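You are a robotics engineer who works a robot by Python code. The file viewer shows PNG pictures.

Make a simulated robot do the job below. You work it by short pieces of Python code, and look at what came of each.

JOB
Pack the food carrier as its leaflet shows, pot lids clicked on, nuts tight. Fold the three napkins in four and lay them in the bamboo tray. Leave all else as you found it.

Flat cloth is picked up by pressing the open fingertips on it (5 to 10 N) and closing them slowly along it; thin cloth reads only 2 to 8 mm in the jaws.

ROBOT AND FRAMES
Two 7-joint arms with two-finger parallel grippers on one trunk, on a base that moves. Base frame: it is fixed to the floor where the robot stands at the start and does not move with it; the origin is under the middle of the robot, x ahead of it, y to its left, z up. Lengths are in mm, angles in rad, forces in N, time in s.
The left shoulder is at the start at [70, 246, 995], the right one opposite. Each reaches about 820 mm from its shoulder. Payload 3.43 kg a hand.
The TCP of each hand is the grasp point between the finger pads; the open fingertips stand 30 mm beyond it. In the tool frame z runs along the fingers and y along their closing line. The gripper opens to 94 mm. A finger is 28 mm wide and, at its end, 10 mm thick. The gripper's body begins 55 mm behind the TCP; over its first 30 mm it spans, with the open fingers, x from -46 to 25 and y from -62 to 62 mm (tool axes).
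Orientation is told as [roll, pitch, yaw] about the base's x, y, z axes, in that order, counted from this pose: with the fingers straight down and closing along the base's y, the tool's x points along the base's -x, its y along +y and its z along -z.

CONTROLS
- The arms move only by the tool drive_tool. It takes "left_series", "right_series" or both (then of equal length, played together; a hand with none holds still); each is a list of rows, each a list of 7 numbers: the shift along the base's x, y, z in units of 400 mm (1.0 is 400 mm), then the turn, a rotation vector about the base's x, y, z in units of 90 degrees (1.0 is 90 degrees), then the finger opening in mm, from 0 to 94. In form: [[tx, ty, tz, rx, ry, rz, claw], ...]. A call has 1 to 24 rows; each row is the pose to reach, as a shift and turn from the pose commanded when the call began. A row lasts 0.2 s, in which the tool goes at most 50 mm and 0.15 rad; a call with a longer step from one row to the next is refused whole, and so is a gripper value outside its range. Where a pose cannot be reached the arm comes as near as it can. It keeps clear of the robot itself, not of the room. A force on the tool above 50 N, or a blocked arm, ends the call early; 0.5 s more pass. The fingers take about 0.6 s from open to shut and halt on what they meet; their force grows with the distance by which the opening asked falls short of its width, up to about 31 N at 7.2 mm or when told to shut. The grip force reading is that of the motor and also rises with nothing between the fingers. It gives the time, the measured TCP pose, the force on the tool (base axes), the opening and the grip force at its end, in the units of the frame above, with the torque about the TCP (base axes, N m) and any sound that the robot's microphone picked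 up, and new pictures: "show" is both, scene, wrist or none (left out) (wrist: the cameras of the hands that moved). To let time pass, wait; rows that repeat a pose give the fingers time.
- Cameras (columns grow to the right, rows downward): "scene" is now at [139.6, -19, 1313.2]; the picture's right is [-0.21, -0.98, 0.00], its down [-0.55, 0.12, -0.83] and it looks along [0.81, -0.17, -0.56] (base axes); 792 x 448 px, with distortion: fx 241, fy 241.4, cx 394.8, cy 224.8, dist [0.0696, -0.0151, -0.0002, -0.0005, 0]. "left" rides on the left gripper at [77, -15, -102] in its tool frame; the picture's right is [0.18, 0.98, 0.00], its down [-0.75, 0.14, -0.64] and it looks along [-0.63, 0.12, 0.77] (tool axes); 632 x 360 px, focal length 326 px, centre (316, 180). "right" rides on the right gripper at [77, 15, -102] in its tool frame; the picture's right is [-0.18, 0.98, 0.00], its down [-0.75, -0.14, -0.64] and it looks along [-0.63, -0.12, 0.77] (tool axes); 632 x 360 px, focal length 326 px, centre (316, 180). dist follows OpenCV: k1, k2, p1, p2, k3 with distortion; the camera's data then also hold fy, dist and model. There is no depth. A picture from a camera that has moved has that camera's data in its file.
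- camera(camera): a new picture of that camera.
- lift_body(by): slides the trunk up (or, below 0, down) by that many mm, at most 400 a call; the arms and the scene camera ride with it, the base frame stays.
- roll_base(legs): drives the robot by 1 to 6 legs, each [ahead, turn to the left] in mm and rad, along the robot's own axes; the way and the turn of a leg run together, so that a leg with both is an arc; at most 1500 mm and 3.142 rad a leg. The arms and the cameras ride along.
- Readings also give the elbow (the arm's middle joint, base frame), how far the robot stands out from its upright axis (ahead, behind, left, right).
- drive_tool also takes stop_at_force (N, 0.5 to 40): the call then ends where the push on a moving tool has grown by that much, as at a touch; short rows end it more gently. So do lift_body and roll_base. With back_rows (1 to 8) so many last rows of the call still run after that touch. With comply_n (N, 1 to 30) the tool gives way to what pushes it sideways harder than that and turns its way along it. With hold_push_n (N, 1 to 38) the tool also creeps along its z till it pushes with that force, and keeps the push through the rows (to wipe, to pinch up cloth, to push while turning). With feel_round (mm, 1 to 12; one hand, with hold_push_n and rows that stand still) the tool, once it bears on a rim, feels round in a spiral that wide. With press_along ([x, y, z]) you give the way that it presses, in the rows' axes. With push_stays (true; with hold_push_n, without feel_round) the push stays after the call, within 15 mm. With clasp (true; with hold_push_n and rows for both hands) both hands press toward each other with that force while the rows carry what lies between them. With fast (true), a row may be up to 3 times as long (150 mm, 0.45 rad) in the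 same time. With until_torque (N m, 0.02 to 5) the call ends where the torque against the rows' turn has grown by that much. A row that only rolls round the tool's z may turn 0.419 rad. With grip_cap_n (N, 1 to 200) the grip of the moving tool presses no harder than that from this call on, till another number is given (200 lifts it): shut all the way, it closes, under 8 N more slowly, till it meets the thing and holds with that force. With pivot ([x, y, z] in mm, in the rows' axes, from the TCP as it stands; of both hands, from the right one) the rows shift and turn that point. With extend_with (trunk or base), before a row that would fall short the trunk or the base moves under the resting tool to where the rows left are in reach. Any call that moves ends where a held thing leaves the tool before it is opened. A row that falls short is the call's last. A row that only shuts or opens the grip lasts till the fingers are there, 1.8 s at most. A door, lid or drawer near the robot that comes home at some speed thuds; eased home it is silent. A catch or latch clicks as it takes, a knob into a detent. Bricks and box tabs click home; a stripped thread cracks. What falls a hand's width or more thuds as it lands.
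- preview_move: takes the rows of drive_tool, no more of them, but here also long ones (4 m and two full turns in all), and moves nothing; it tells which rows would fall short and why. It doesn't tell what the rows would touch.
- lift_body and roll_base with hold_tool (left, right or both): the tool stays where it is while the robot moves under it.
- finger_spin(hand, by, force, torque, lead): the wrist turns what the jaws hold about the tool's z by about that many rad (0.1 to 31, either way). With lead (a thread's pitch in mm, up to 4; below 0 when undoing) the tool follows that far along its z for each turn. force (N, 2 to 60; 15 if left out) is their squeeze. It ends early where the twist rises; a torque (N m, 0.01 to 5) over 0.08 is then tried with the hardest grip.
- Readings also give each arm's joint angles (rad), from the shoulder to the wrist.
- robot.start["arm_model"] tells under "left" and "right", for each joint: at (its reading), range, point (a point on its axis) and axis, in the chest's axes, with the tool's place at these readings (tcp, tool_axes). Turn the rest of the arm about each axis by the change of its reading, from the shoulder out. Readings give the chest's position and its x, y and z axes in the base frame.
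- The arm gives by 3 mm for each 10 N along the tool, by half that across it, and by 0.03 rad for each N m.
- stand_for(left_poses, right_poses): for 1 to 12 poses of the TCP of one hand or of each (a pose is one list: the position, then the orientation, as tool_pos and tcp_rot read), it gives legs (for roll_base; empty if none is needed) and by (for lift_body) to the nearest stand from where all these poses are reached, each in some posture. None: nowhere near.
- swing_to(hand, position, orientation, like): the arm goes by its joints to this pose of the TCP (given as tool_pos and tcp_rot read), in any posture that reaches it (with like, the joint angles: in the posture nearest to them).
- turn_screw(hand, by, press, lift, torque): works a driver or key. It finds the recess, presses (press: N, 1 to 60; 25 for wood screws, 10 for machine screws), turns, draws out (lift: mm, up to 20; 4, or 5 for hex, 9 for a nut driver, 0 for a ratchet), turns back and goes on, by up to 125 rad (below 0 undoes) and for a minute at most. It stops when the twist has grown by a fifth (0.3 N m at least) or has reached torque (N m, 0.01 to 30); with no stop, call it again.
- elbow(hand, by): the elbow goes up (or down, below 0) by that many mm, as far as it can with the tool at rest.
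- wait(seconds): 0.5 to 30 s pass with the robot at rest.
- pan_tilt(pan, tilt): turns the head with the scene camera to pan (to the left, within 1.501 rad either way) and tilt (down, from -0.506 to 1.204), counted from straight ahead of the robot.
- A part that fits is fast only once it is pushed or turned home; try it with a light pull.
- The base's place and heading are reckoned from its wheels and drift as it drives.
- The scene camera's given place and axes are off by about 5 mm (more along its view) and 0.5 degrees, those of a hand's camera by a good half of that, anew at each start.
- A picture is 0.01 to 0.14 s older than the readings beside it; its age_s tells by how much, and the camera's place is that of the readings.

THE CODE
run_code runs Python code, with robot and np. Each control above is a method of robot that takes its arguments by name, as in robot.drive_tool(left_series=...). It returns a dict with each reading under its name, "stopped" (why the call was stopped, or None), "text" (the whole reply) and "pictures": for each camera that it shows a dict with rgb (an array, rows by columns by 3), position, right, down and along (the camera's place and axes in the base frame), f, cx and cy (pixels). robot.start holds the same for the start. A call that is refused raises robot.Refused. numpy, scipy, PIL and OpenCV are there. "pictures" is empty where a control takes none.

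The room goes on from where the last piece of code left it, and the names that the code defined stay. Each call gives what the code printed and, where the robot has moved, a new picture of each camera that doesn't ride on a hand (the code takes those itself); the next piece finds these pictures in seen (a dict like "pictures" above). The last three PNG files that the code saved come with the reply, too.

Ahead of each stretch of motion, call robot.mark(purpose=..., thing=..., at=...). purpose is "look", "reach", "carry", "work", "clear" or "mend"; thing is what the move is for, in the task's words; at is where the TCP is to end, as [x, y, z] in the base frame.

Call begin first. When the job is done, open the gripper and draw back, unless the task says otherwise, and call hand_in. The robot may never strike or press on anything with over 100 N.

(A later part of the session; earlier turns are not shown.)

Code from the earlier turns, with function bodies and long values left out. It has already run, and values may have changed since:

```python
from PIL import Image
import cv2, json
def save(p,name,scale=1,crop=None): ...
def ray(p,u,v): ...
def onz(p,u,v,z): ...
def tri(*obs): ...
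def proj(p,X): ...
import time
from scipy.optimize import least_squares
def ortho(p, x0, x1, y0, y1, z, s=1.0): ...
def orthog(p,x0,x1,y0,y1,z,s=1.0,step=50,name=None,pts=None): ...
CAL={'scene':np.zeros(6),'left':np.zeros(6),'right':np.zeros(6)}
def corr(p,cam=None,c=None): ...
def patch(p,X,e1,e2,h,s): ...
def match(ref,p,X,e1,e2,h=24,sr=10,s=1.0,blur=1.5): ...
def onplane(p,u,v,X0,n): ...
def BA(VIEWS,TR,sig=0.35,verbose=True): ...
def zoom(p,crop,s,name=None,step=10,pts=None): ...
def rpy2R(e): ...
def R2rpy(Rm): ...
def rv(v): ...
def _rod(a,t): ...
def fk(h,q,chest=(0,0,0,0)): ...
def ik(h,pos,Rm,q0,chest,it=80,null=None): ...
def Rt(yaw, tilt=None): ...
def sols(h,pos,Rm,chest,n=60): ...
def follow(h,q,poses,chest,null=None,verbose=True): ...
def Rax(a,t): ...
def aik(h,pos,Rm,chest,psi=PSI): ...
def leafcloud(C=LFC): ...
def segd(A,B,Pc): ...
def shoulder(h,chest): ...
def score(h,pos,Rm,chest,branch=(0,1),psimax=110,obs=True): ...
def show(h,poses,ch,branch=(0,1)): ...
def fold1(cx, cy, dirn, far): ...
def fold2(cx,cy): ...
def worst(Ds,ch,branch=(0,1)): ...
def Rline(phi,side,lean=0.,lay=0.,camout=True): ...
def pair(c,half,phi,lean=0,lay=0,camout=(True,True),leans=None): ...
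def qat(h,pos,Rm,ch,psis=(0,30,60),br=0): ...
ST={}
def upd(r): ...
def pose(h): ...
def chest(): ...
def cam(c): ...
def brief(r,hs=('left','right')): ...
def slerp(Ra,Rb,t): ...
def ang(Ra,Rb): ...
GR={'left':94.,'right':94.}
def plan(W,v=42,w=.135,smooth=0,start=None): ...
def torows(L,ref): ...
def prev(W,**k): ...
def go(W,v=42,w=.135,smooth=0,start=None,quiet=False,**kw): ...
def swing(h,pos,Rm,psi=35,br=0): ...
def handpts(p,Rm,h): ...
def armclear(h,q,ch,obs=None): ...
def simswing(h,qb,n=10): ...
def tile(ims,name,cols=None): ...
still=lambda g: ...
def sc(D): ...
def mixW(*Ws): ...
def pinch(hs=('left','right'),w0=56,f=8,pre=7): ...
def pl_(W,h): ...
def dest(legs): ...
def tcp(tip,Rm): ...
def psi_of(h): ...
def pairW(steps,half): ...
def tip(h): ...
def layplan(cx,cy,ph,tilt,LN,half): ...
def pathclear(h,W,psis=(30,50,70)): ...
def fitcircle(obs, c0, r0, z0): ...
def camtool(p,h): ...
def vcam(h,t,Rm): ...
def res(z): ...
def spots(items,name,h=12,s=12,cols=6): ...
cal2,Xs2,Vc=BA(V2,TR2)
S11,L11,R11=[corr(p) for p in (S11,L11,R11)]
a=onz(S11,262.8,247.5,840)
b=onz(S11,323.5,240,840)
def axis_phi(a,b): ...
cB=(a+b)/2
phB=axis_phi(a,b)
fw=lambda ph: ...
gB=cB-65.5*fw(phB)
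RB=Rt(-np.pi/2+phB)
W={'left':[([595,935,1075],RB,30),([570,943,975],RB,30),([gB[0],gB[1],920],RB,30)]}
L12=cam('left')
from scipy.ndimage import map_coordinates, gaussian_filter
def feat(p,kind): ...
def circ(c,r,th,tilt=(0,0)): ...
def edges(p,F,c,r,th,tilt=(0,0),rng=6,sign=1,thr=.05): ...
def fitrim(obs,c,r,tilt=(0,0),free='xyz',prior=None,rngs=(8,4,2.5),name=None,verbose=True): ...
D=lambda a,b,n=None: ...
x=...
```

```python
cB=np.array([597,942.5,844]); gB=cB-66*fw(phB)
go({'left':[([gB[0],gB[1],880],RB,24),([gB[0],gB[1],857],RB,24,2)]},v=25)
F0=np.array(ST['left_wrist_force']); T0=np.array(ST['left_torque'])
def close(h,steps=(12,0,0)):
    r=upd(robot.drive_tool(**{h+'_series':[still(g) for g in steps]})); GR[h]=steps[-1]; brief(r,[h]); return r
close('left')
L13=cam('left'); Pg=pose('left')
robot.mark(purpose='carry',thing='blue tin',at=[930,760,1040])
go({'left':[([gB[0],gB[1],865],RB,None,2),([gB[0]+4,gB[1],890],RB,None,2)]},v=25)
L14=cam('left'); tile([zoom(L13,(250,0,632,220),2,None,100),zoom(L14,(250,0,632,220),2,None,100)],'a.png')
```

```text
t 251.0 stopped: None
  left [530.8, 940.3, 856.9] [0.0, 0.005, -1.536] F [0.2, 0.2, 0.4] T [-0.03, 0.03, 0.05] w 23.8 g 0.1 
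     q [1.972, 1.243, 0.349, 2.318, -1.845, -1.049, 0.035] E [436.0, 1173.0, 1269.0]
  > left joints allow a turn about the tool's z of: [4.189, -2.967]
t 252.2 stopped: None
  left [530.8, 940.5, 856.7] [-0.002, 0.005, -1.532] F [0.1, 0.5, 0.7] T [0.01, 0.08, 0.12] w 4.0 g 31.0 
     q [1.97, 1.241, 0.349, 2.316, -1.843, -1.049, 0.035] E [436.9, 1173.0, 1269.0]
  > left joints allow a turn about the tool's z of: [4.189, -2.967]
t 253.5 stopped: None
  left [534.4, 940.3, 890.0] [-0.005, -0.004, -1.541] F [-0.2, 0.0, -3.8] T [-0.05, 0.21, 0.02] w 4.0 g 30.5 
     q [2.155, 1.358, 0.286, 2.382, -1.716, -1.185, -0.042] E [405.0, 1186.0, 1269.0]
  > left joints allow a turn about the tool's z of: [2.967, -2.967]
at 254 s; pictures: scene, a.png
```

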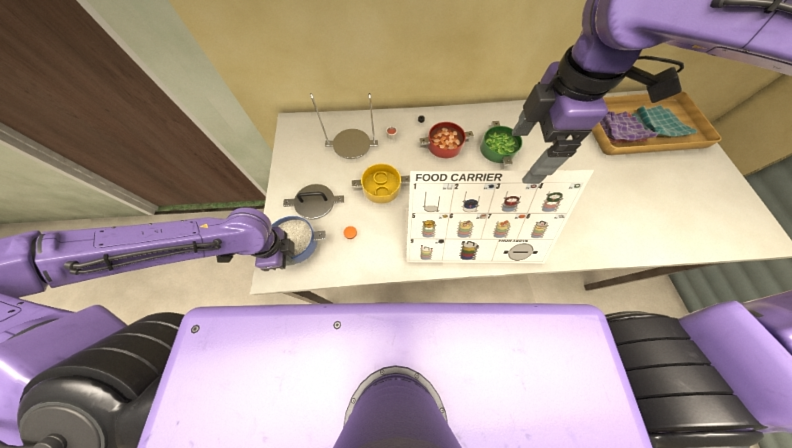

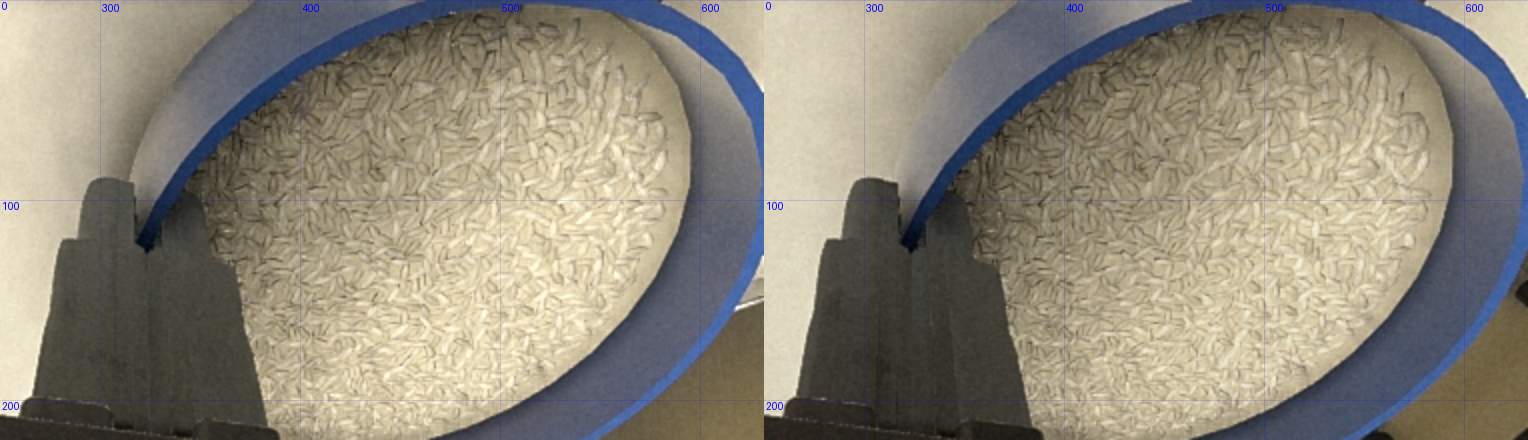

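```python
W={'left':[([570,935,960],RB,None),([630,880,1105],RB,None)]}
if prev(W): go(W,v=35,smooth=1)
print(onz(S11,251,294,800),onz(S11,600,269.5,800))
r=upd(robot.roll_base(legs=[[262,0.10]])); brief(r); print(ST['robot x, y, heading'],chest())
S12=cam('scene'); L15=cam('left'); R15=cam('right')
save(L15,'l.png',2); save(R15,'r.png',2); save(S12,'s.png',2)
```

```text
preview 6 rows: every row is in reach
t 255.7 stopped: None
  left [630.7, 879.2, 1105.5] [0.004, 0.003, -1.539] F [-0.1, -0.4, -3.8] T [0.02, 0.23, 0.03] w 4.0 g 31.2 
     q [2.496, 1.068, 0.702, 2.241, -0.799, -1.578, -0.03] E [440.0, 1146.0, 1369.0]
  > left joints allow a turn about the tool's z of: [3.142, -4.538]
[ 468.06 1069.49  800.  ] [440.39  31.55 800.  ]
t 258.3 stopped: None
  left [870.1, 909.3, 1104.9] [0.011, 0.002, -1.438] F [-0.7, 0.0, -3.6] T [-0.02, 0.14, 0.01] w 4.0 g 30.9 
     q [2.496, 1.075, 0.7, 2.246, -0.81, -1.574, -0.03] E [654.0, 1156.0, 1368.0]
  right [873.2, 432.2, 1216.2] [-0.002, 0.002, 1.553] F [0.2, 0.2, 0.4] T [-0.01, 0.02, 0.01] w 94.0 g 0.1 
     q [2.806, 0.93, 0.674, 2.129, -0.394, -1.749, -0.162] E [636.0, 196.0, 1428.0]
[479.1, 660.0, 0.011] (476.7, 662.5, 1258.1, 0.009699695792840194)
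at 258 s; pictures: scene, l.png, r.png, s.png
```

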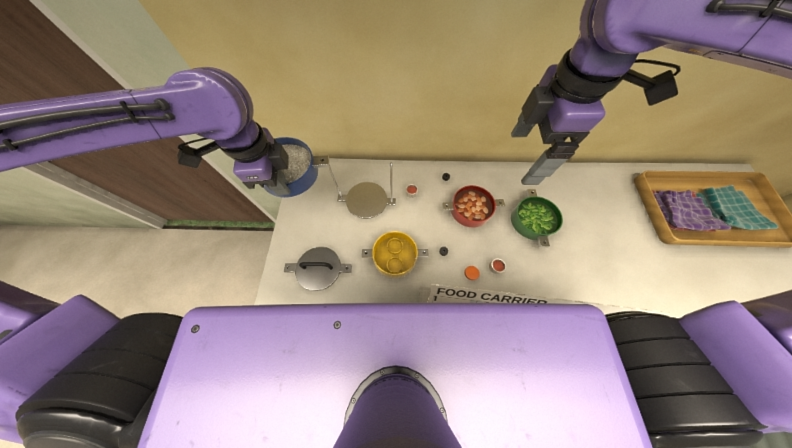

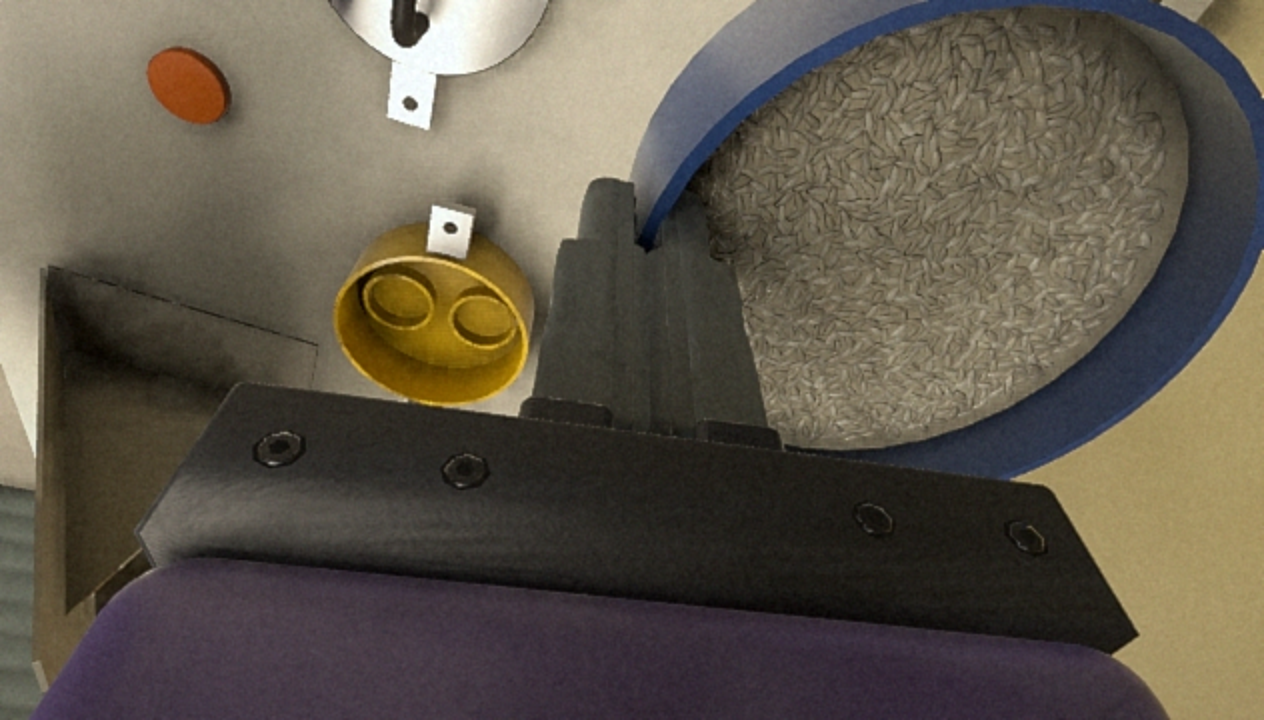

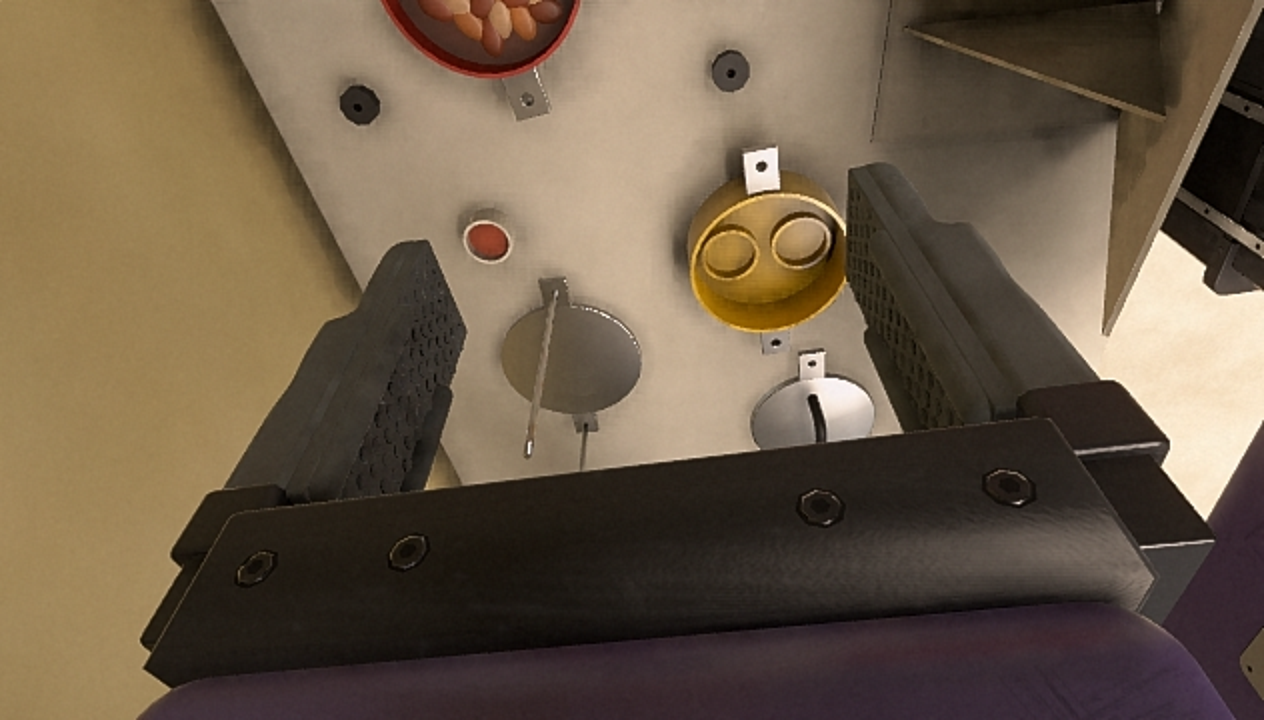

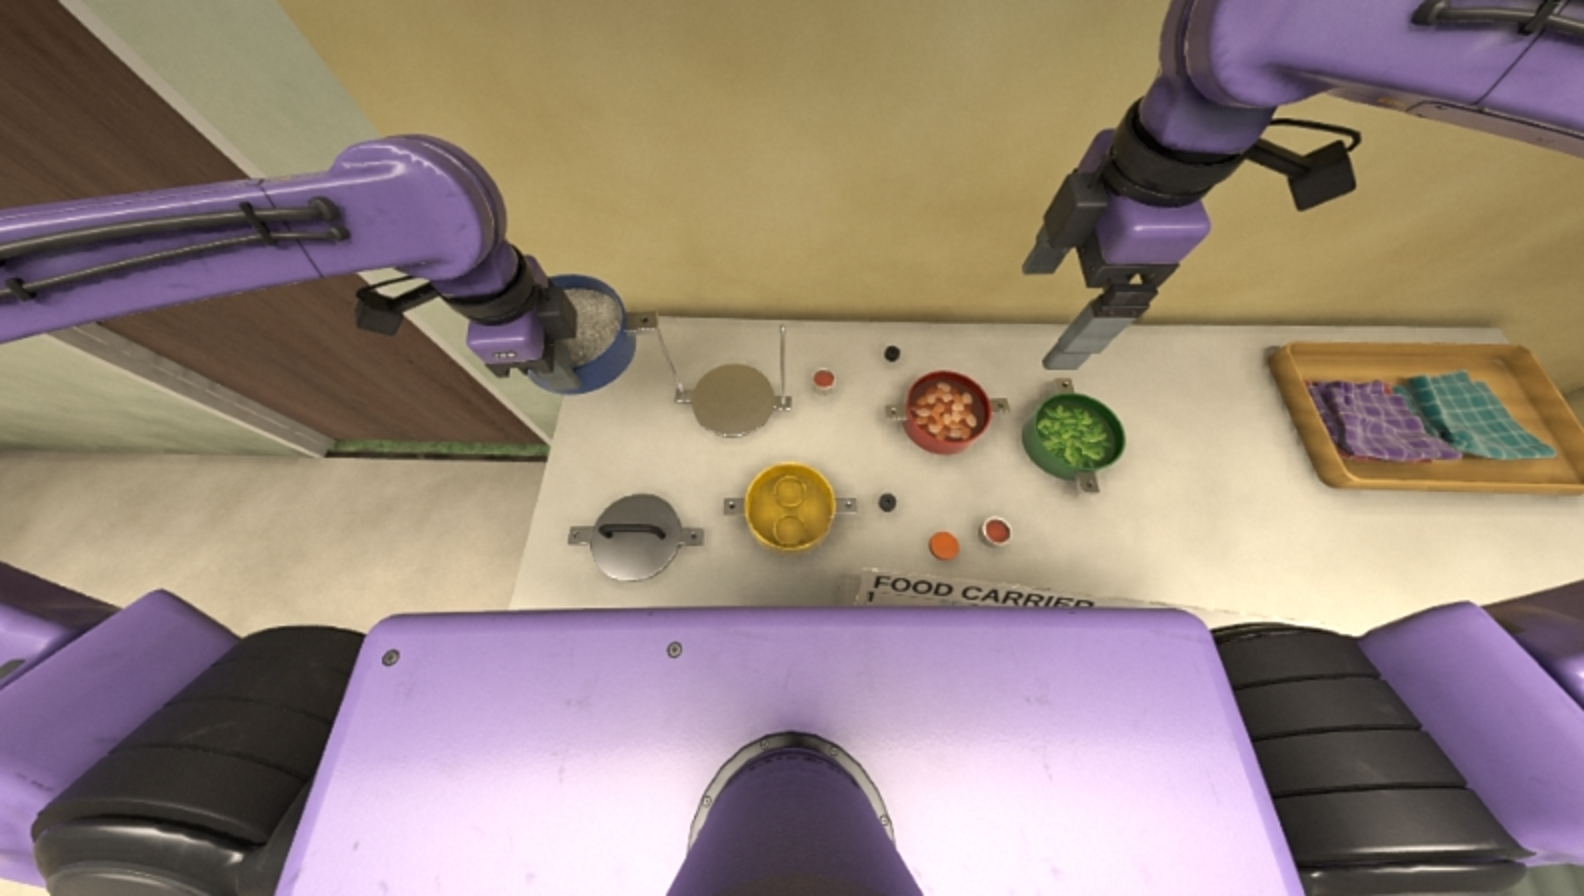

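```python
CT={'left':camtool(L15,'left'),'right':camtool(R15,'right')}
print('rodR',tri((R15,264,229.5),(S12,391.5,162.5)),'ftR',tri((R15,277.5,146),(S12,392.3,202)),'ftL',tri((R15,293,213),(S12,341,200)))
RO=Rline(-.12,-1,.45,0); pO=np.array([1020,610,1165.])
v=vcam('right',pO,RO); print(v['position'],proj(v,[[990,677,1014],[1000,851,1014],[990,677,810],[1000,851,810],[990,677,1030],[1000,851,1030]]).round(0).tolist())
print(handpts(pO,RO,'right').round(0).tolist())
robot.mark(purpose='look',thing='rods of the frame',at=[float(x) for x in pO])
W={'right':[(pO,RO,94)]}
if prev(W): go(W)
R16=cam('right'); save(R16,'r.png',2)
```

```text
rodR (array([ 995.26,  673.87, 1018.65]), [0.6, 0.6]) ftR (array([994.84, 673.65, 810.4 ]), [1.6, 1.6]) ftL (array([1007.01,  853.43,  806.58]), [4.6, 4.6])
[ 991.47  496.36 1224.49] [[363.0, 19.0], [376.0, 137.0], [336.0, -121.0], [356.0, 21.0], [366.0, 34.0], [378.0, 148.0]]
[[972.0, 629.0, 1138.0], [1071.0, 617.0, 1138.0], [964.0, 608.0, 1183.0], [1074.0, 595.0, 1183.0], [961.0, 635.0, 1235.0], [1084.0, 620.0, 1235.0], [953.0, 571.0, 1204.0], [1076.0, 556.0, 1204.0], [989.0, 479.0, 1212.0], [967.0, 503.0, 1222.0], [1016.0, 497.0, 1222.0], [988.0, 467.0, 1261.0], [1019.0, 599.0, 1293.0]]
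preview 6 rows: every row is in reach
t 260.1 stopped: None
  right [1021.0, 610.2, 1164.7] [0.005, -0.449, 1.45] F [-1.3, -0.8, 1.8] T [0.02, -0.18, -0.07] w 94.0 g 0.0 
     q [2.178, 0.524, 0.991, 1.587, -0.428, -1.164, -0.394] E [776.0, 296.0, 1395.0]
  > right joints allow a turn about the tool's z of: [4.189, -2.967]
at 260 s; pictures: scene, r.png
```

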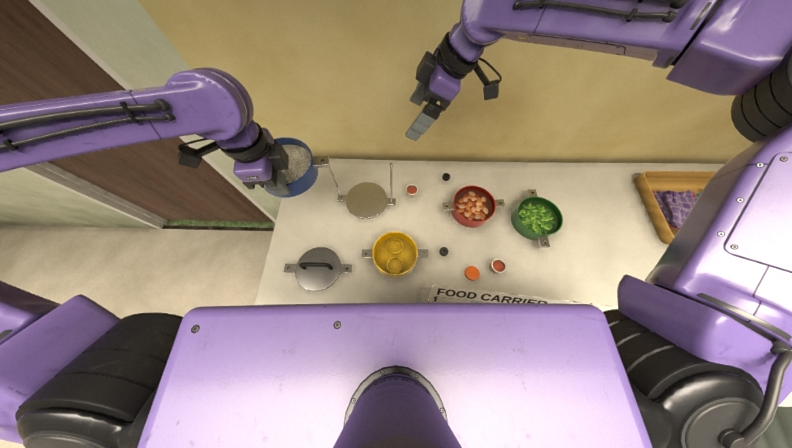

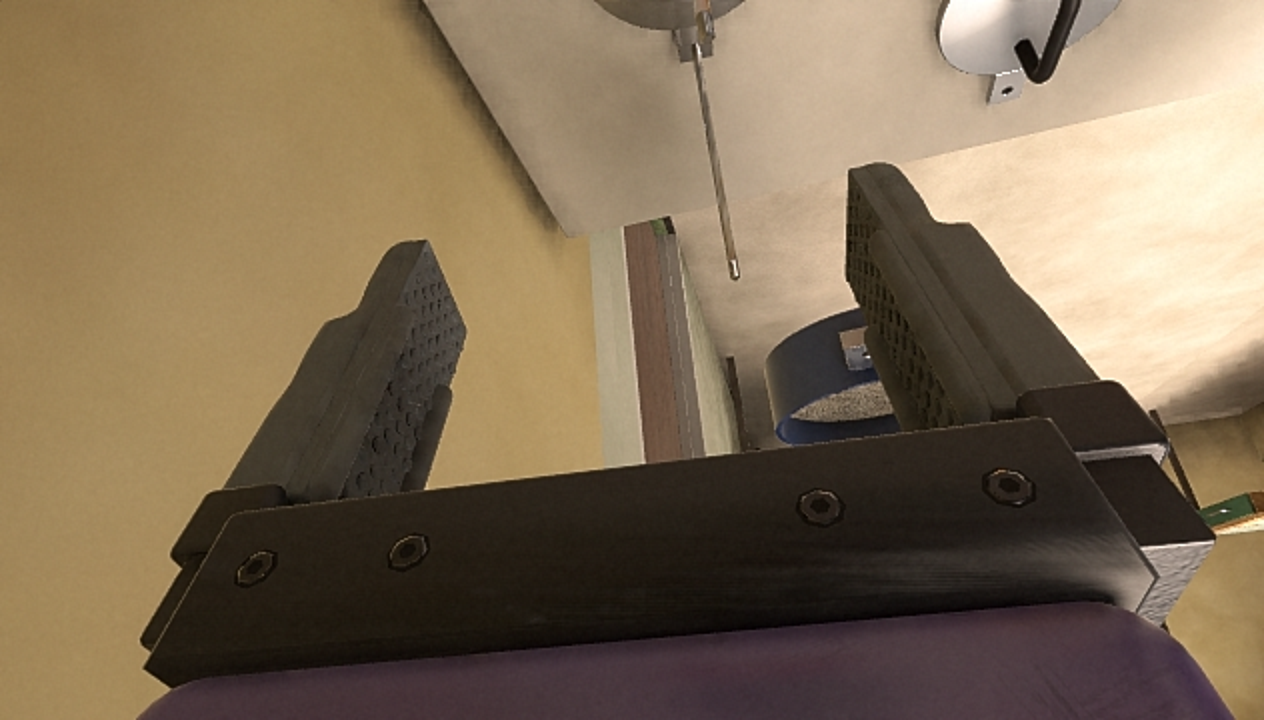

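```python
S13=cam('scene')
spots([('R',R16,354,16),('L',R16,368,138),('ftL',R16,348,24),('R15',R15,264,228),('S R',S13,391.5,163),('S L',S13,330,163),('ear',R16,429,176),('Sear',S13,323,161)],'a.png',h=16,s=11,cols=4)
tL,RL_=pose('left'); cg=tL+RL_@np.array([0,66,13.])
print(cg)
xb=fitrim([(L15,'blue',D(-75,20),1,0,0),(L15,'blue',D(60,165),-1,-3,0)],cg,68.3,free='xyzab',name='b.png')
```

```text
[ 936.53  918.08 1091.99]
fit [ 936.62  916.7  1092.86   68.3 ] tilt [-0.0013, -0.0073] n 57 inl 52 med 0.2 sd [0.285, 0.039, 0.375, 0.002, 0.003]
at 260 s; pictures: a.png, b.png
```

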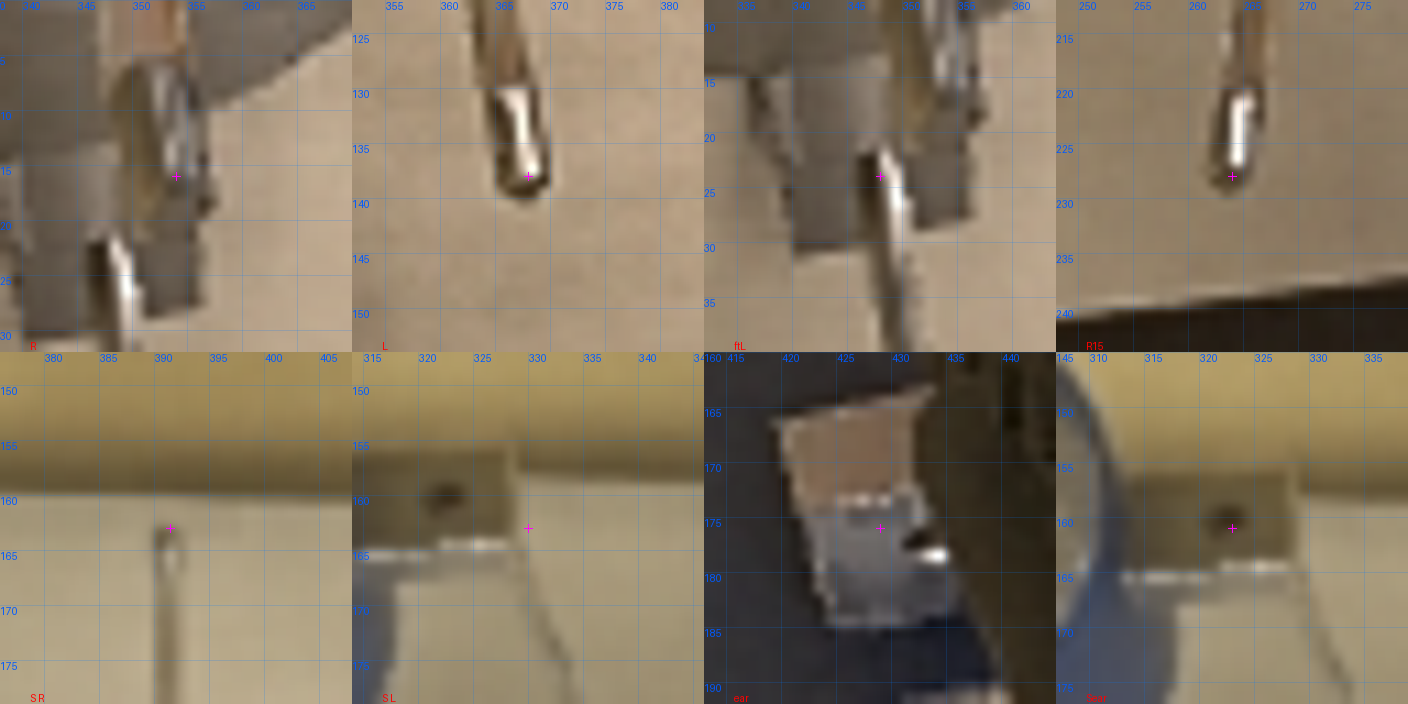

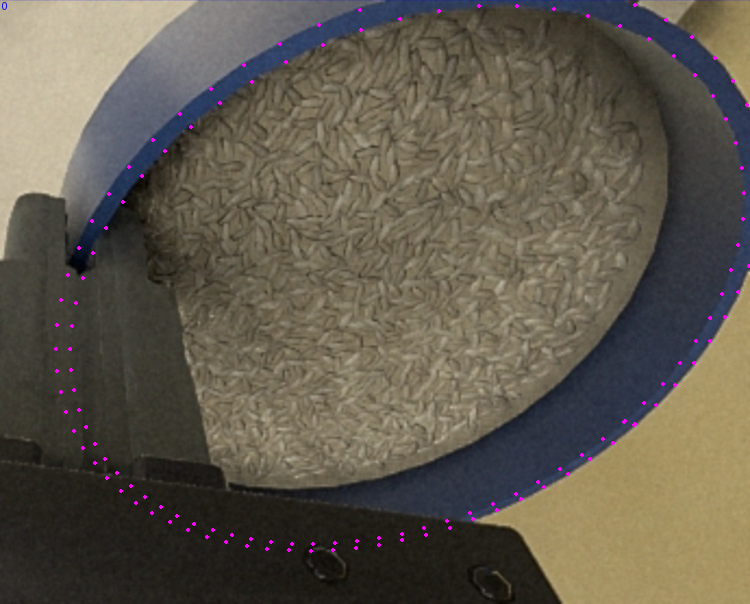

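```python
rR,e=tri((R15,263.9,228),(R16,353.8,18.5)); print(rR,e,tri((R15,263.9,228),(R16,353.8,18.5),(S13,391.2,163.2)))
rL=onz(R16,367.5,138.6,rR[2]); print(rL,np.linalg.norm(rL-rR))
print('ftL',tri((R15,293,213),(R16,348.2,23)))
hR=tri((R16,432.5,177.8),(S13,322.5,160.1)); print('hole',hR, np.linalg.norm(hR[0][:2]-xb[:2]),axis_phi(xb[:3],hR[0]), R2rpy(RL_)[2]+np.pi/2)
```

```text
[ 997.08  677.01 1011.62] [0.5, 0.5] (array([ 996.83,  674.67, 1014.43]), [1.0, 0.6, 0.8])
[1011.42  854.28 1011.62] 177.84593322526894
ftL (array([1010.37,  851.65,  810.73]), [1.1, 1.1])
hole (array([ 949.55,  833.16, 1086.62]), [1.4, 1.4]) 84.53037618769086 0.1534585429034016 0.13279632679489684
at 260 s; pictures: none, as the robot has not moved
```

```python
def inhand(h,c,phi,tilt=(0,0)):
    t,Rm=pose(h); Ro=rv([tilt[0],tilt[1],0])@rv([0,0,phi]); return Rm.T@(np.array(c)-t),Rm.T@Ro
def handfor(G,c,phi,tilt=(0,0)):
    Ro=rv([tilt[0],tilt[1],0])@rv([0,0,phi]); Rm=Ro@G[1].T; return np.array(c,float)-Rm@G[0],Rm
G=inhand('left',xb[:3],0.145,xb[4:]); print(G[0])
rR=np.array([997,675,1014.]); rL=np.array([1011,850,1014.]); cF=(rR+rL)/2; phF=axis_phi(rL,rR); print(cF,phF)
p1,Rh=handfor(G,[cF[0],cF[1],1085],phF); p2,_=handfor(G,[cF[0],cF[1],1042],phF)
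robot.mark(purpose='carry',thing='blue tin',at=[float(x) for x in p2-[0,0,190]])
W={'left':[(p1,Rh,None),(p2,Rh,None,2)]}
if prev(mixW(W,{'left':[(p2-[0,0,195],Rh,None)]})): go(W,v=30)
R17=cam('right'); S14=cam('scene'); L16=cam('left'); save(R17,'r.png',2); zoom(S14,(290,110,440,220),7,'s.png',20)
```

```text
[-1.38 65.92 12.13]
[1004.   762.5 1014. ] -0.07982998571223732
preview 11 rows: every row is in reach
t 262.3 stopped: None
  left [938.0, 769.8, 1054.2] [0.002, 0.003, -1.662] F [-0.1, 0.2, -4.4] T [-0.02, 0.23, 0.04] w 4.0 g 31.2 
     q [2.114, 0.515, 0.93, 1.883, -0.824, -1.328, -0.168] E [779.0, 1033.0, 1379.0]
  > left joints allow a turn about the tool's z of: [3.665, -4.189]
at 262 s; pictures: scene, r.png, s.png
```

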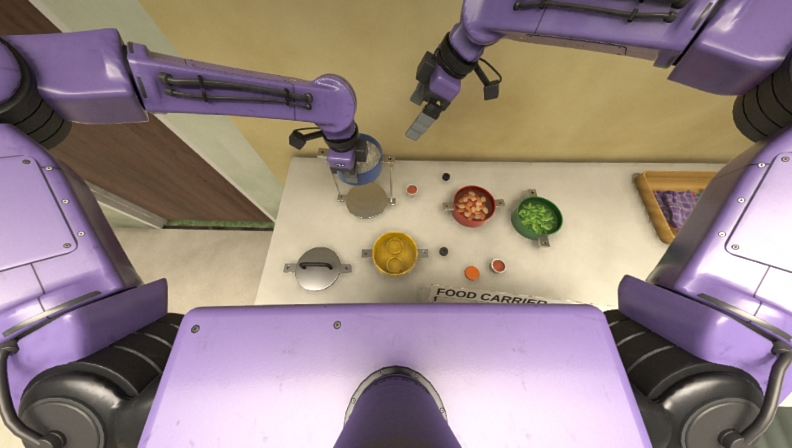

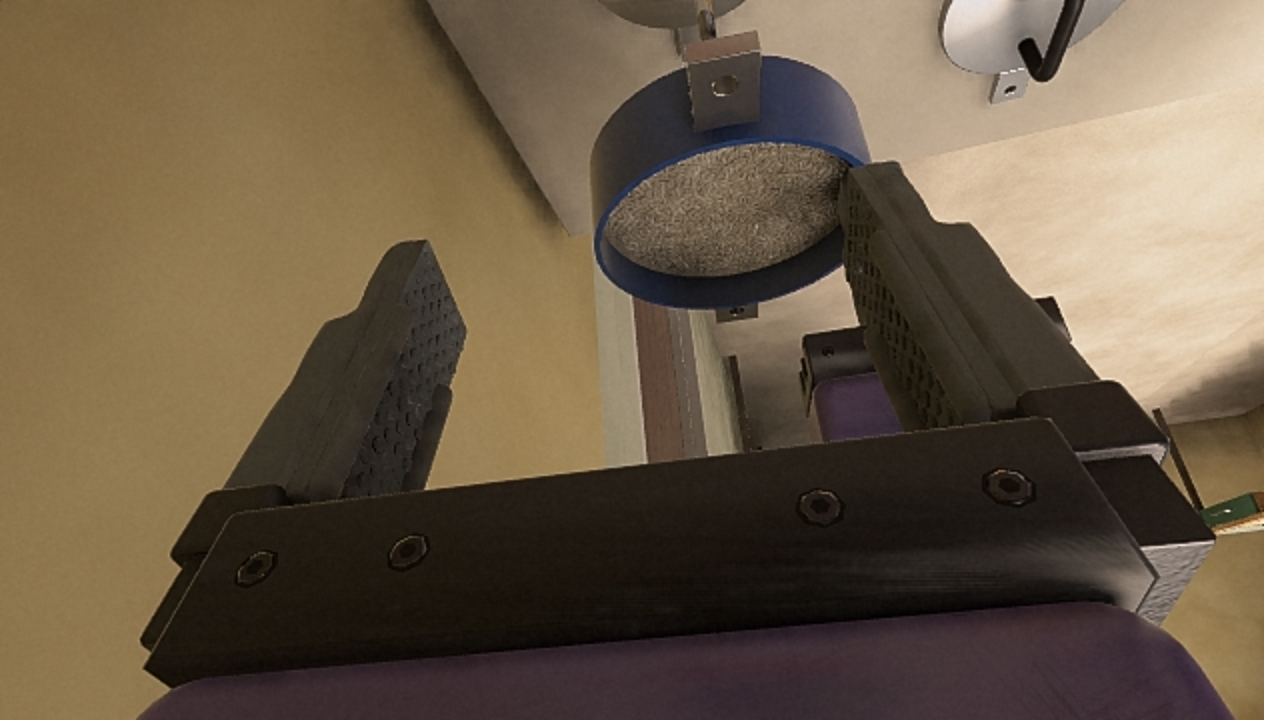

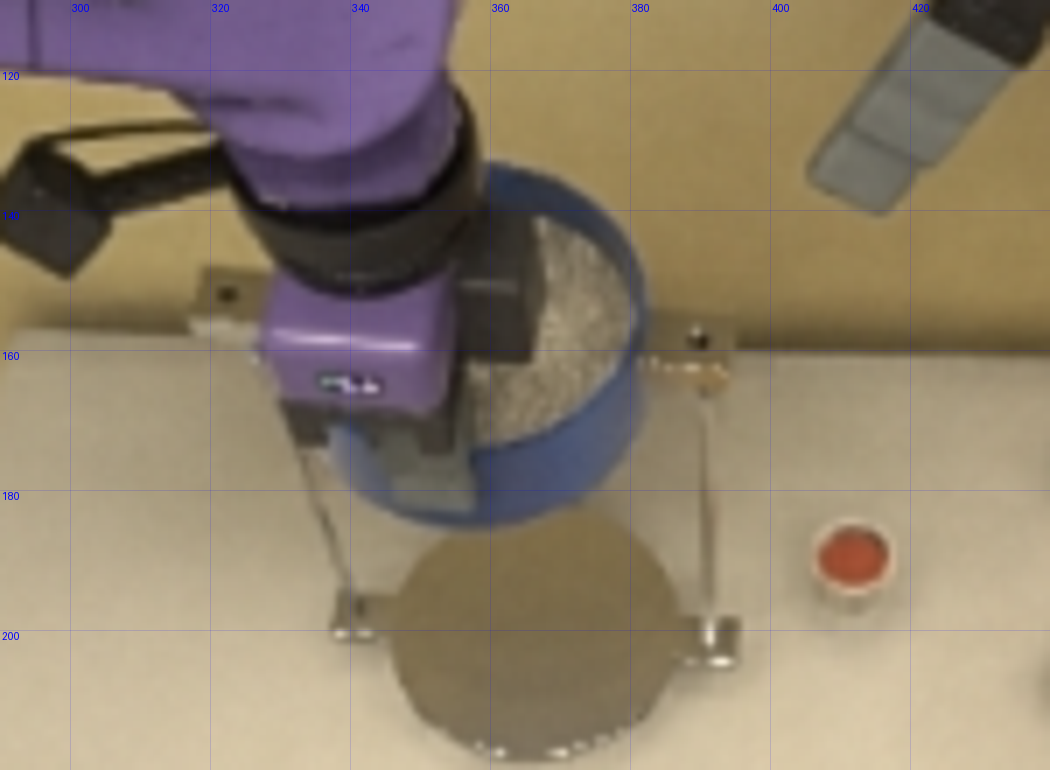

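```python
print(R16['position'],R17['position'],R16['along']*1000,R17['along']*1000)
def shift(pa,pb,u,v,z,h=14):
    X=onz(pa,u,v,z); w=proj(pb,X)[0]
    ga=pa['rgb'].astype(np.float32).sum(2); gb=pb['rgb'].astype(np.float32).sum(2)
    a=cv2.getRectSubPix(ga,(2*h+1,2*h+1),(u-.5,v-.5)); b=cv2.getRectSubPix(gb,(2*h+9,2*h+9),(float(w[0]-.5),float(w[1]-.5)))
    a=cv2.resize(a,None,fx=4,fy=4,interpolation=cv2.INTER_CUBIC); b=cv2.resize(b,None,fx=4,fy=4,interpolation=cv2.INTER_CUBIC)
    m=cv2.matchTemplate(b,a,cv2.TM_CCOEFF_NORMED); i,j=np.unravel_index(m.argmax(),m.shape); return (j-16)/4,(i-16)/4,round(float(m.max()),2)
print([shift(R16,R17,u,v,805) for u,v in [(503,45),(240,45),(480,25),(320,200)]])
spots([('hR',R17,362.5,43),('hL',R17,369,156),('rod',R17,354,16),('ShR',S14,390,158.5),('ShL',S14,322.5,152)],'a.png',h=22,s=11,cols=3)
xr=fitrim([(R17,'blue',D(-20,140),1,0,0),(R17,'blue',D(-140,-40),-1,-3,0)],[1004,762,1042],68.3,free='xyzab',name='b.png')
xl=fitrim([(L16,'blue',D(-85,10),1,0,0),(L16,'blue',D(50,155),-1,-3,0)],[1004,762,1042],68.3,free='xyzab')
```

```text
[ 992.91  497.13 1224.61] [ 992.31  496.53 1224.41] [ 220.   880.6 -419.7] [ 223.55  880.89 -417.21]
[(np.float64(0.25), np.float64(0.0), 0.97), (np.float64(2.5), np.float64(4.0), 0.98), (np.float64(0.25), np.float64(-0.25), 0.98), (np.float64(0.25), np.float64(0.25), 1.0)]
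fit [1005.01  770.33 1040.6    68.3 ] tilt [0.006, -0.0028] n 88 inl 81 med 0.13 sd [0.173, 0.718, 0.513, 0.003, 0.002]
fit [1004.55  762.25 1041.4    68.3 ] tilt [-0.0048, 0.0021] n 58 inl 54 med 0.18 sd [0.307, 0.078, 0.442, 0.003, 0.003]
at 262 s; pictures: a.png, b.png
```

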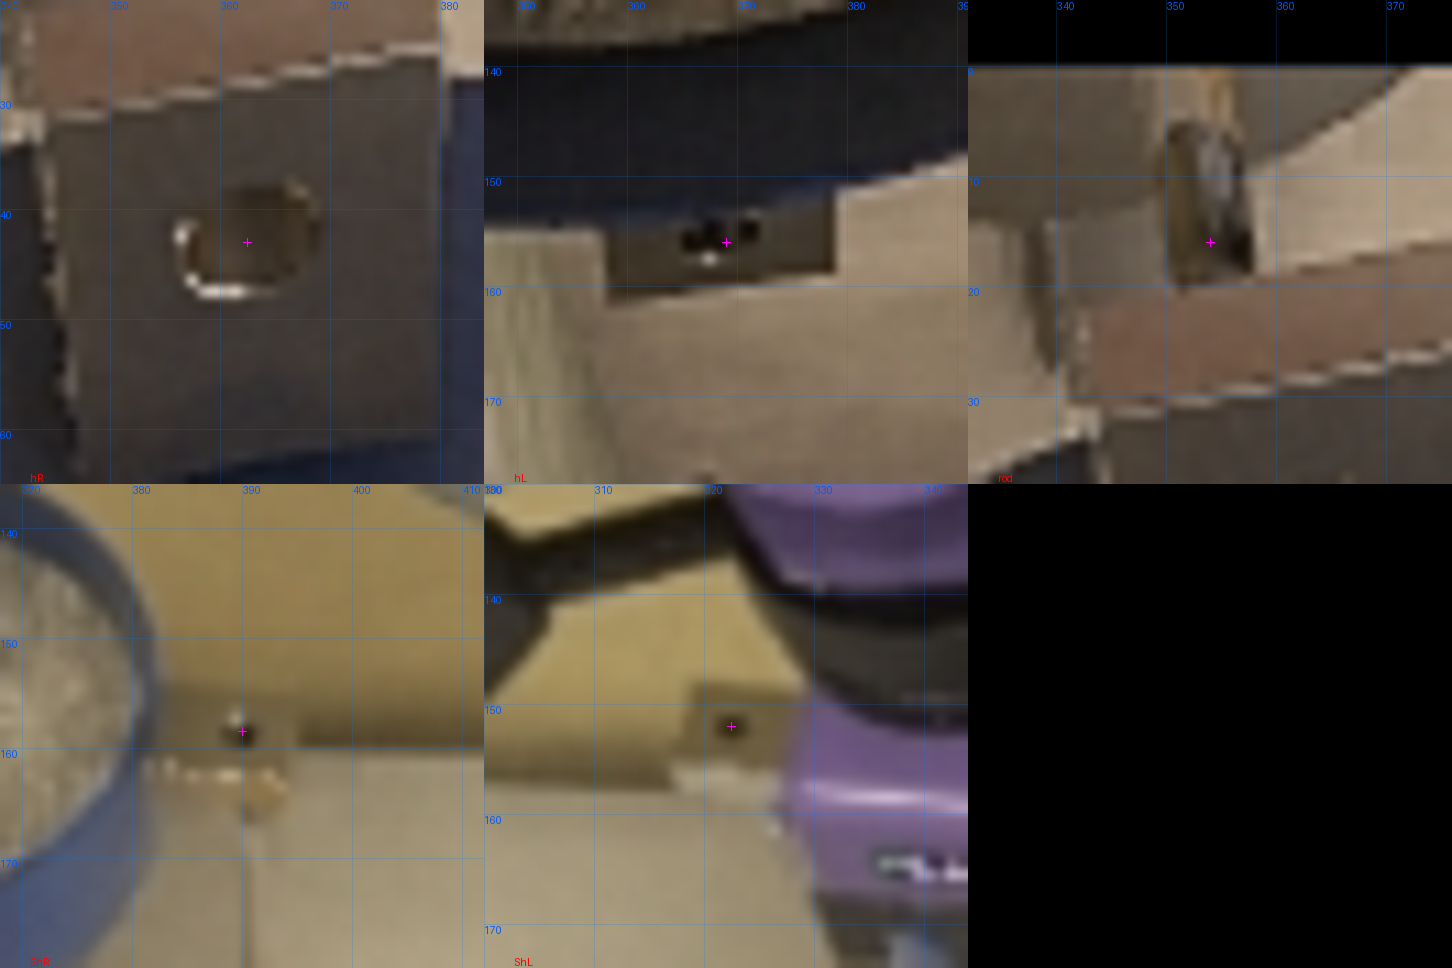

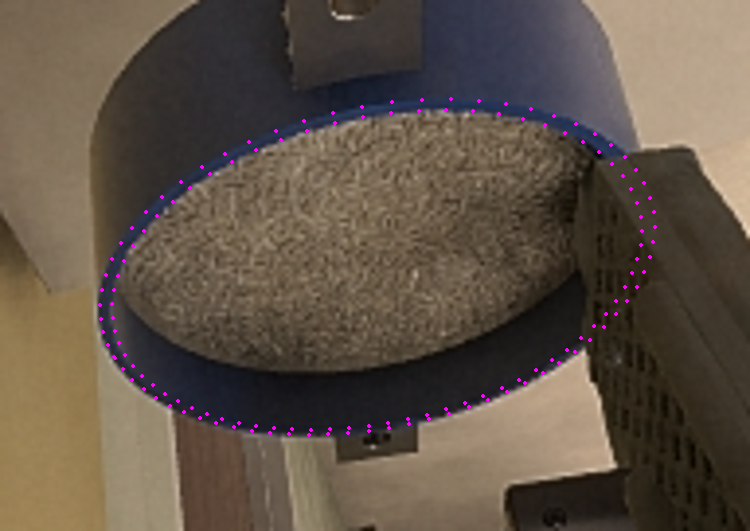

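```python
def ony(p,u,v,y): o,d=ray(p,u,v); return o+d*(y-o[1])/d[1]
def onx(p,u,v,x): o,d=ray(p,u,v); return o+d*(x-o[0])/d[0]
print('rodR',tri((R17,354.2,17.8),(S13,391.2,163.2)),tri((R15,263.9,228),(R17,354.2,17.8)))
print('holeR',tri((R17,362.5,42.9),(S14,389.8,158.2)))
print('holeL',tri((R17,368.5,155.4),(S14,322.5,152.1)))
print('ftR',tri((R15,277.5,146),(S14,391.4,202)))
zoom(S14,(315,150,345,205),16,'a.png',5,pts=proj(S14,[[1011,850,z] for z in range(810,1015,12)]))
zoom(S14,(378,150,408,210),15,'b.png',5,pts=proj(S14,[[997,675,z] for z in range(810,1015,12)]))
tile([Image.open('a.png'),Image.open('b.png')],'c.png')
for z in (1026,1029,1032): 
    a,b=onz(R17,368.5,155.4,z),onz(R17,362.5,42.9,z); a2,b2=onz(S14,322.5,152.1,z),onz(S14,389.8,158.2,z); print(z,a,b,np.linalg.norm(a-b).round(1),'| S',a2,b2,np.linalg.norm(a2-b2).round(1))
for z in (1011,1014,1017): 
    a,b=onz(R16,367.5,138.6,z),onz(R17,354.2,17.8,z); print(z,a,b,np.linalg.norm(a-b).round(1),'| S',onz(S13,391.2,163.2,z))
```

```text
rodR (array([ 997.73,  674.48, 1013.84]), [0.6, 0.6]) (array([ 997.18,  676.88, 1011.44]), [0.8, 0.8])
holeR (array([ 995.  ,  677.63, 1037.21]), [0.4, 0.4])
holeL (array([1014.3 ,  853.69, 1035.62]), [0.3, 0.3])
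ftR (array([996.39, 676.24, 806.98]), [0.9, 0.9])
1026 [1015.67  872.44 1026.  ] [ 994.92  688.08 1026.  ] 185.5 | S [1022.08  857.09 1026.  ] [1004.53  678.11 1026.  ] 179.8
1029 [1015.31  866.76 1029.  ] [ 994.88  685.19 1029.  ] 182.7 | S [1019.53  855.97 1029.  ] [1002.08  678.03 1029.  ] 178.8
1032 [1014.96  861.07 1032.  ] [ 994.84  682.29 1032.  ] 179.9 | S [1016.97  854.86 1032.  ] [ 999.63  677.96 1032.  ] 177.7
1011 [1011.47  855.31 1011.  ] [ 997.44  676.31 1011.  ] 179.5 | S [1000.53  674.86 1011.  ]
1014 [1011.21  850.28 1014.  ] [ 997.37  673.78 1014.  ] 177.0 | S [ 998.18  674.81 1014.  ]
1017 [1010.95  845.25 1017.  ] [ 997.3   671.26 1017.  ] 174.5 | S [ 995.82  674.76 1017.  ]
at 262 s; pictures: a.png, b.png, c.png
```

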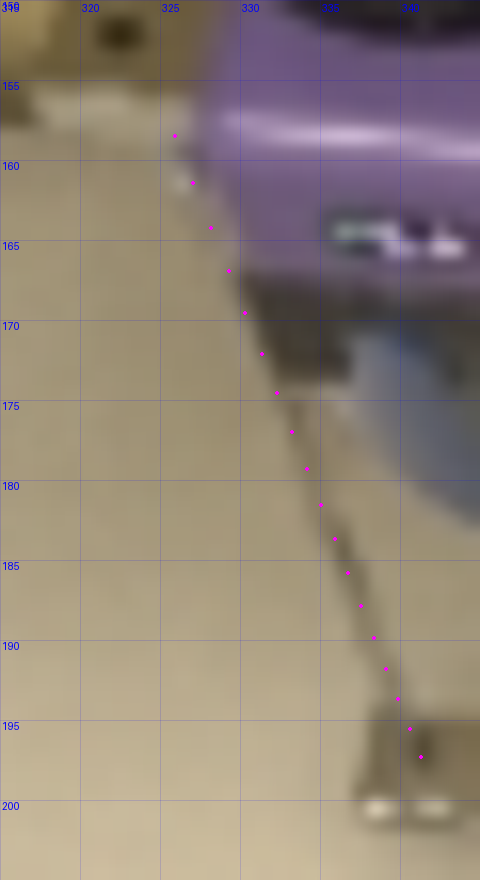

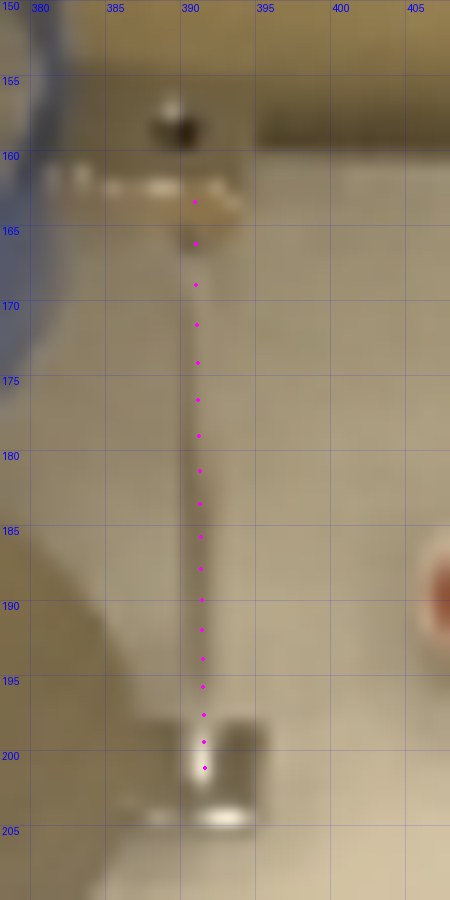

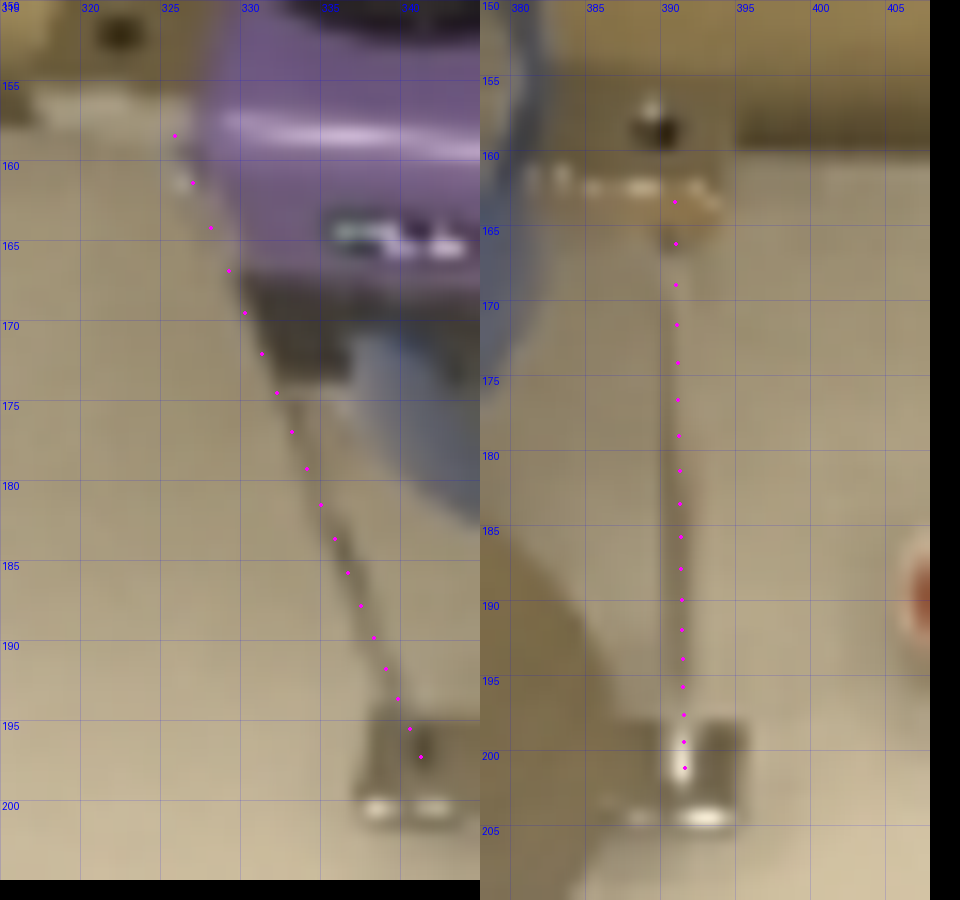

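```python
def nudge(h,pivot,dp,dphi=0,tilt=(0,0),rows=2,**kw):
    t,Rm=pose(h); Q=rv([tilt[0],tilt[1],0])@rv([0,0,dphi]); pv=np.array(pivot,float)
    return go({h:[(pv+np.array(dp)+Q@(t-pv),Q@Rm,None,rows)]},**kw)
rR=np.array([997.6,674.5,1014]); rL=np.array([1011.2,850.6,1014])
def align(hL,hR):
    dphi=axis_phi(rL,rR)-axis_phi(hL,hR); dp=(rL+rR-hL-hR)/2; print('L',hL-rL,'R',hR-rR,'dp',dp,'dphi %.4f'%dphi,'span %.1f'%np.linalg.norm(hL-hR)); return (hL+hR)/2,dp,dphi
c,dp,dphi=align(np.array([1014.3,853.7,1035.6]),np.array([995,677.6,1037.2]))
nudge('left',c,[dp[0],dp[1],-7],dphi)
time.sleep(.5); R18=cam('right'); S15=cam('scene')
gl=rL+[0,0,15]; gr=rR+[0,0,15]
spots([('hR',R18,*proj(R18,gr)[0]),('hL',R18,*proj(R18,gl)[0]),('ShR',S15,*proj(S15,gr)[0]),('ShL',S15,*proj(S15,gl)[0])],'a.png',h=16,s=12,cols=4)
print(proj(R18,[gr,gl]),proj(S15,[gr,gl]))
```

```text
L [ 3.1  3.1 21.6] R [-2.6  3.1 23.2] dp [ -0.25  -3.1  -22.4 ] dphi 0.0321 span 177.2
t 263.1 stopped: None
  left [938.1, 764.5, 1047.4] [0.004, 0.005, -1.63] F [-0.1, 0.1, -3.3] T [-0.02, 0.24, 0.05] w 4.0 g 31.0 
     q [2.105, 0.489, 0.922, 1.876, -0.834, -1.304, -0.131] E [782.0, 1027.0, 1378.0]
  > left joints allow a turn about the tool's z of: [3.142, -4.189]
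[[356.77  33.09]
 [370.16 148.88]] [[391.14 159.62]
 [324.2  154.69]]
at 263 s; pictures: scene, a.png
```

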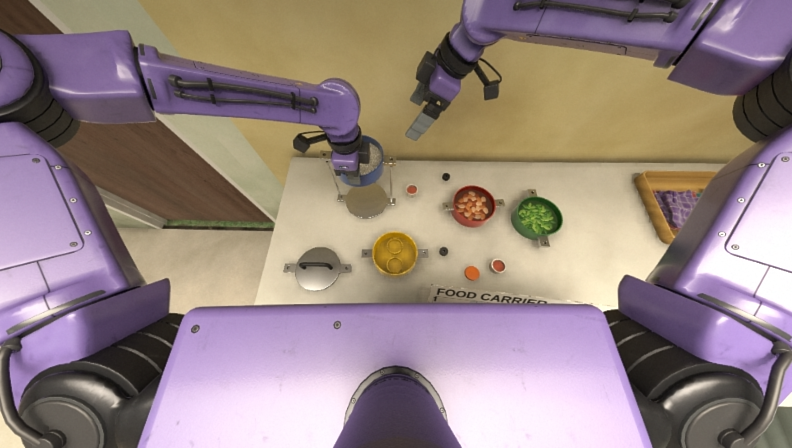

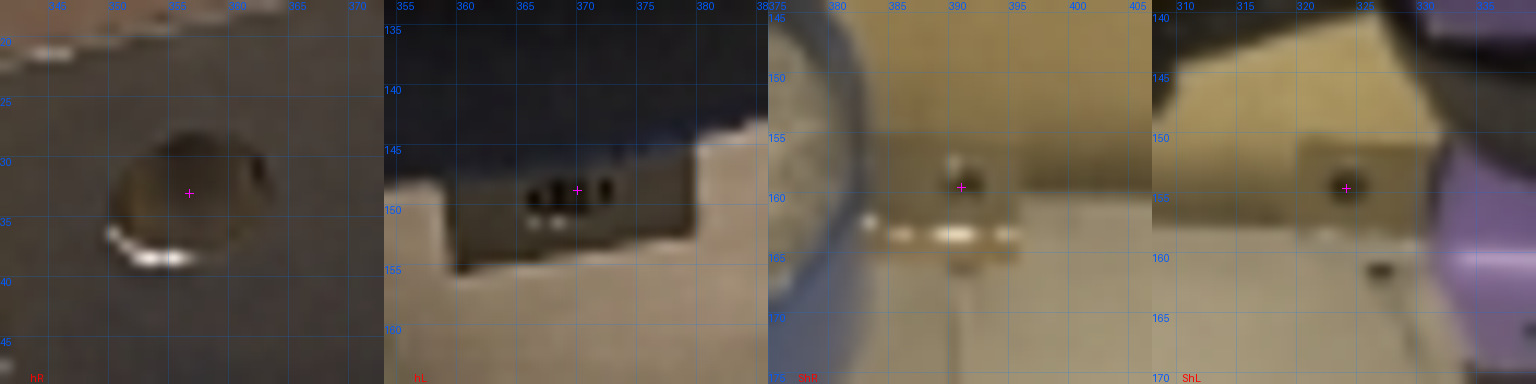

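```python
def down(h,dz,n,f=3.5,dxy=(0,0),**kw):
    rows=[[dxy[0]/400*min(1,(i+1)/1),dxy[1]/400*min(1,(i+1)/1),-dz/400*(i+1)/n,0,0,0,float(GR[h])] for i in range(n)]
    r=upd(robot.drive_tool(**{h+'_series':rows},stop_at_force=f,**kw)); brief(r,[h]); return r
r=down('left',24,8,dxy=(-.3,0))
R19=cam('right'); S16=cam('scene'); tile([zoom(R19,(280,0,460,170),4,None,50),zoom(S16,(300,130,420,225),7,None,50)],'a.png')
```

```text
t 265.2 stopped: None
  left [937.9, 764.0, 1022.8] [0.004, 0.003, -1.628] F [0.2, -0.2, -3.6] T [0.02, 0.25, 0.05] w 4.0 g 31.1 
     q [2.063, 0.469, 0.895, 1.868, -0.892, -1.246, -0.133] E [789.0, 1022.0, 1369.0]
  > left joints allow a turn about the tool's z of: [3.142, -4.014]
at 265 s; pictures: scene, a.png
```

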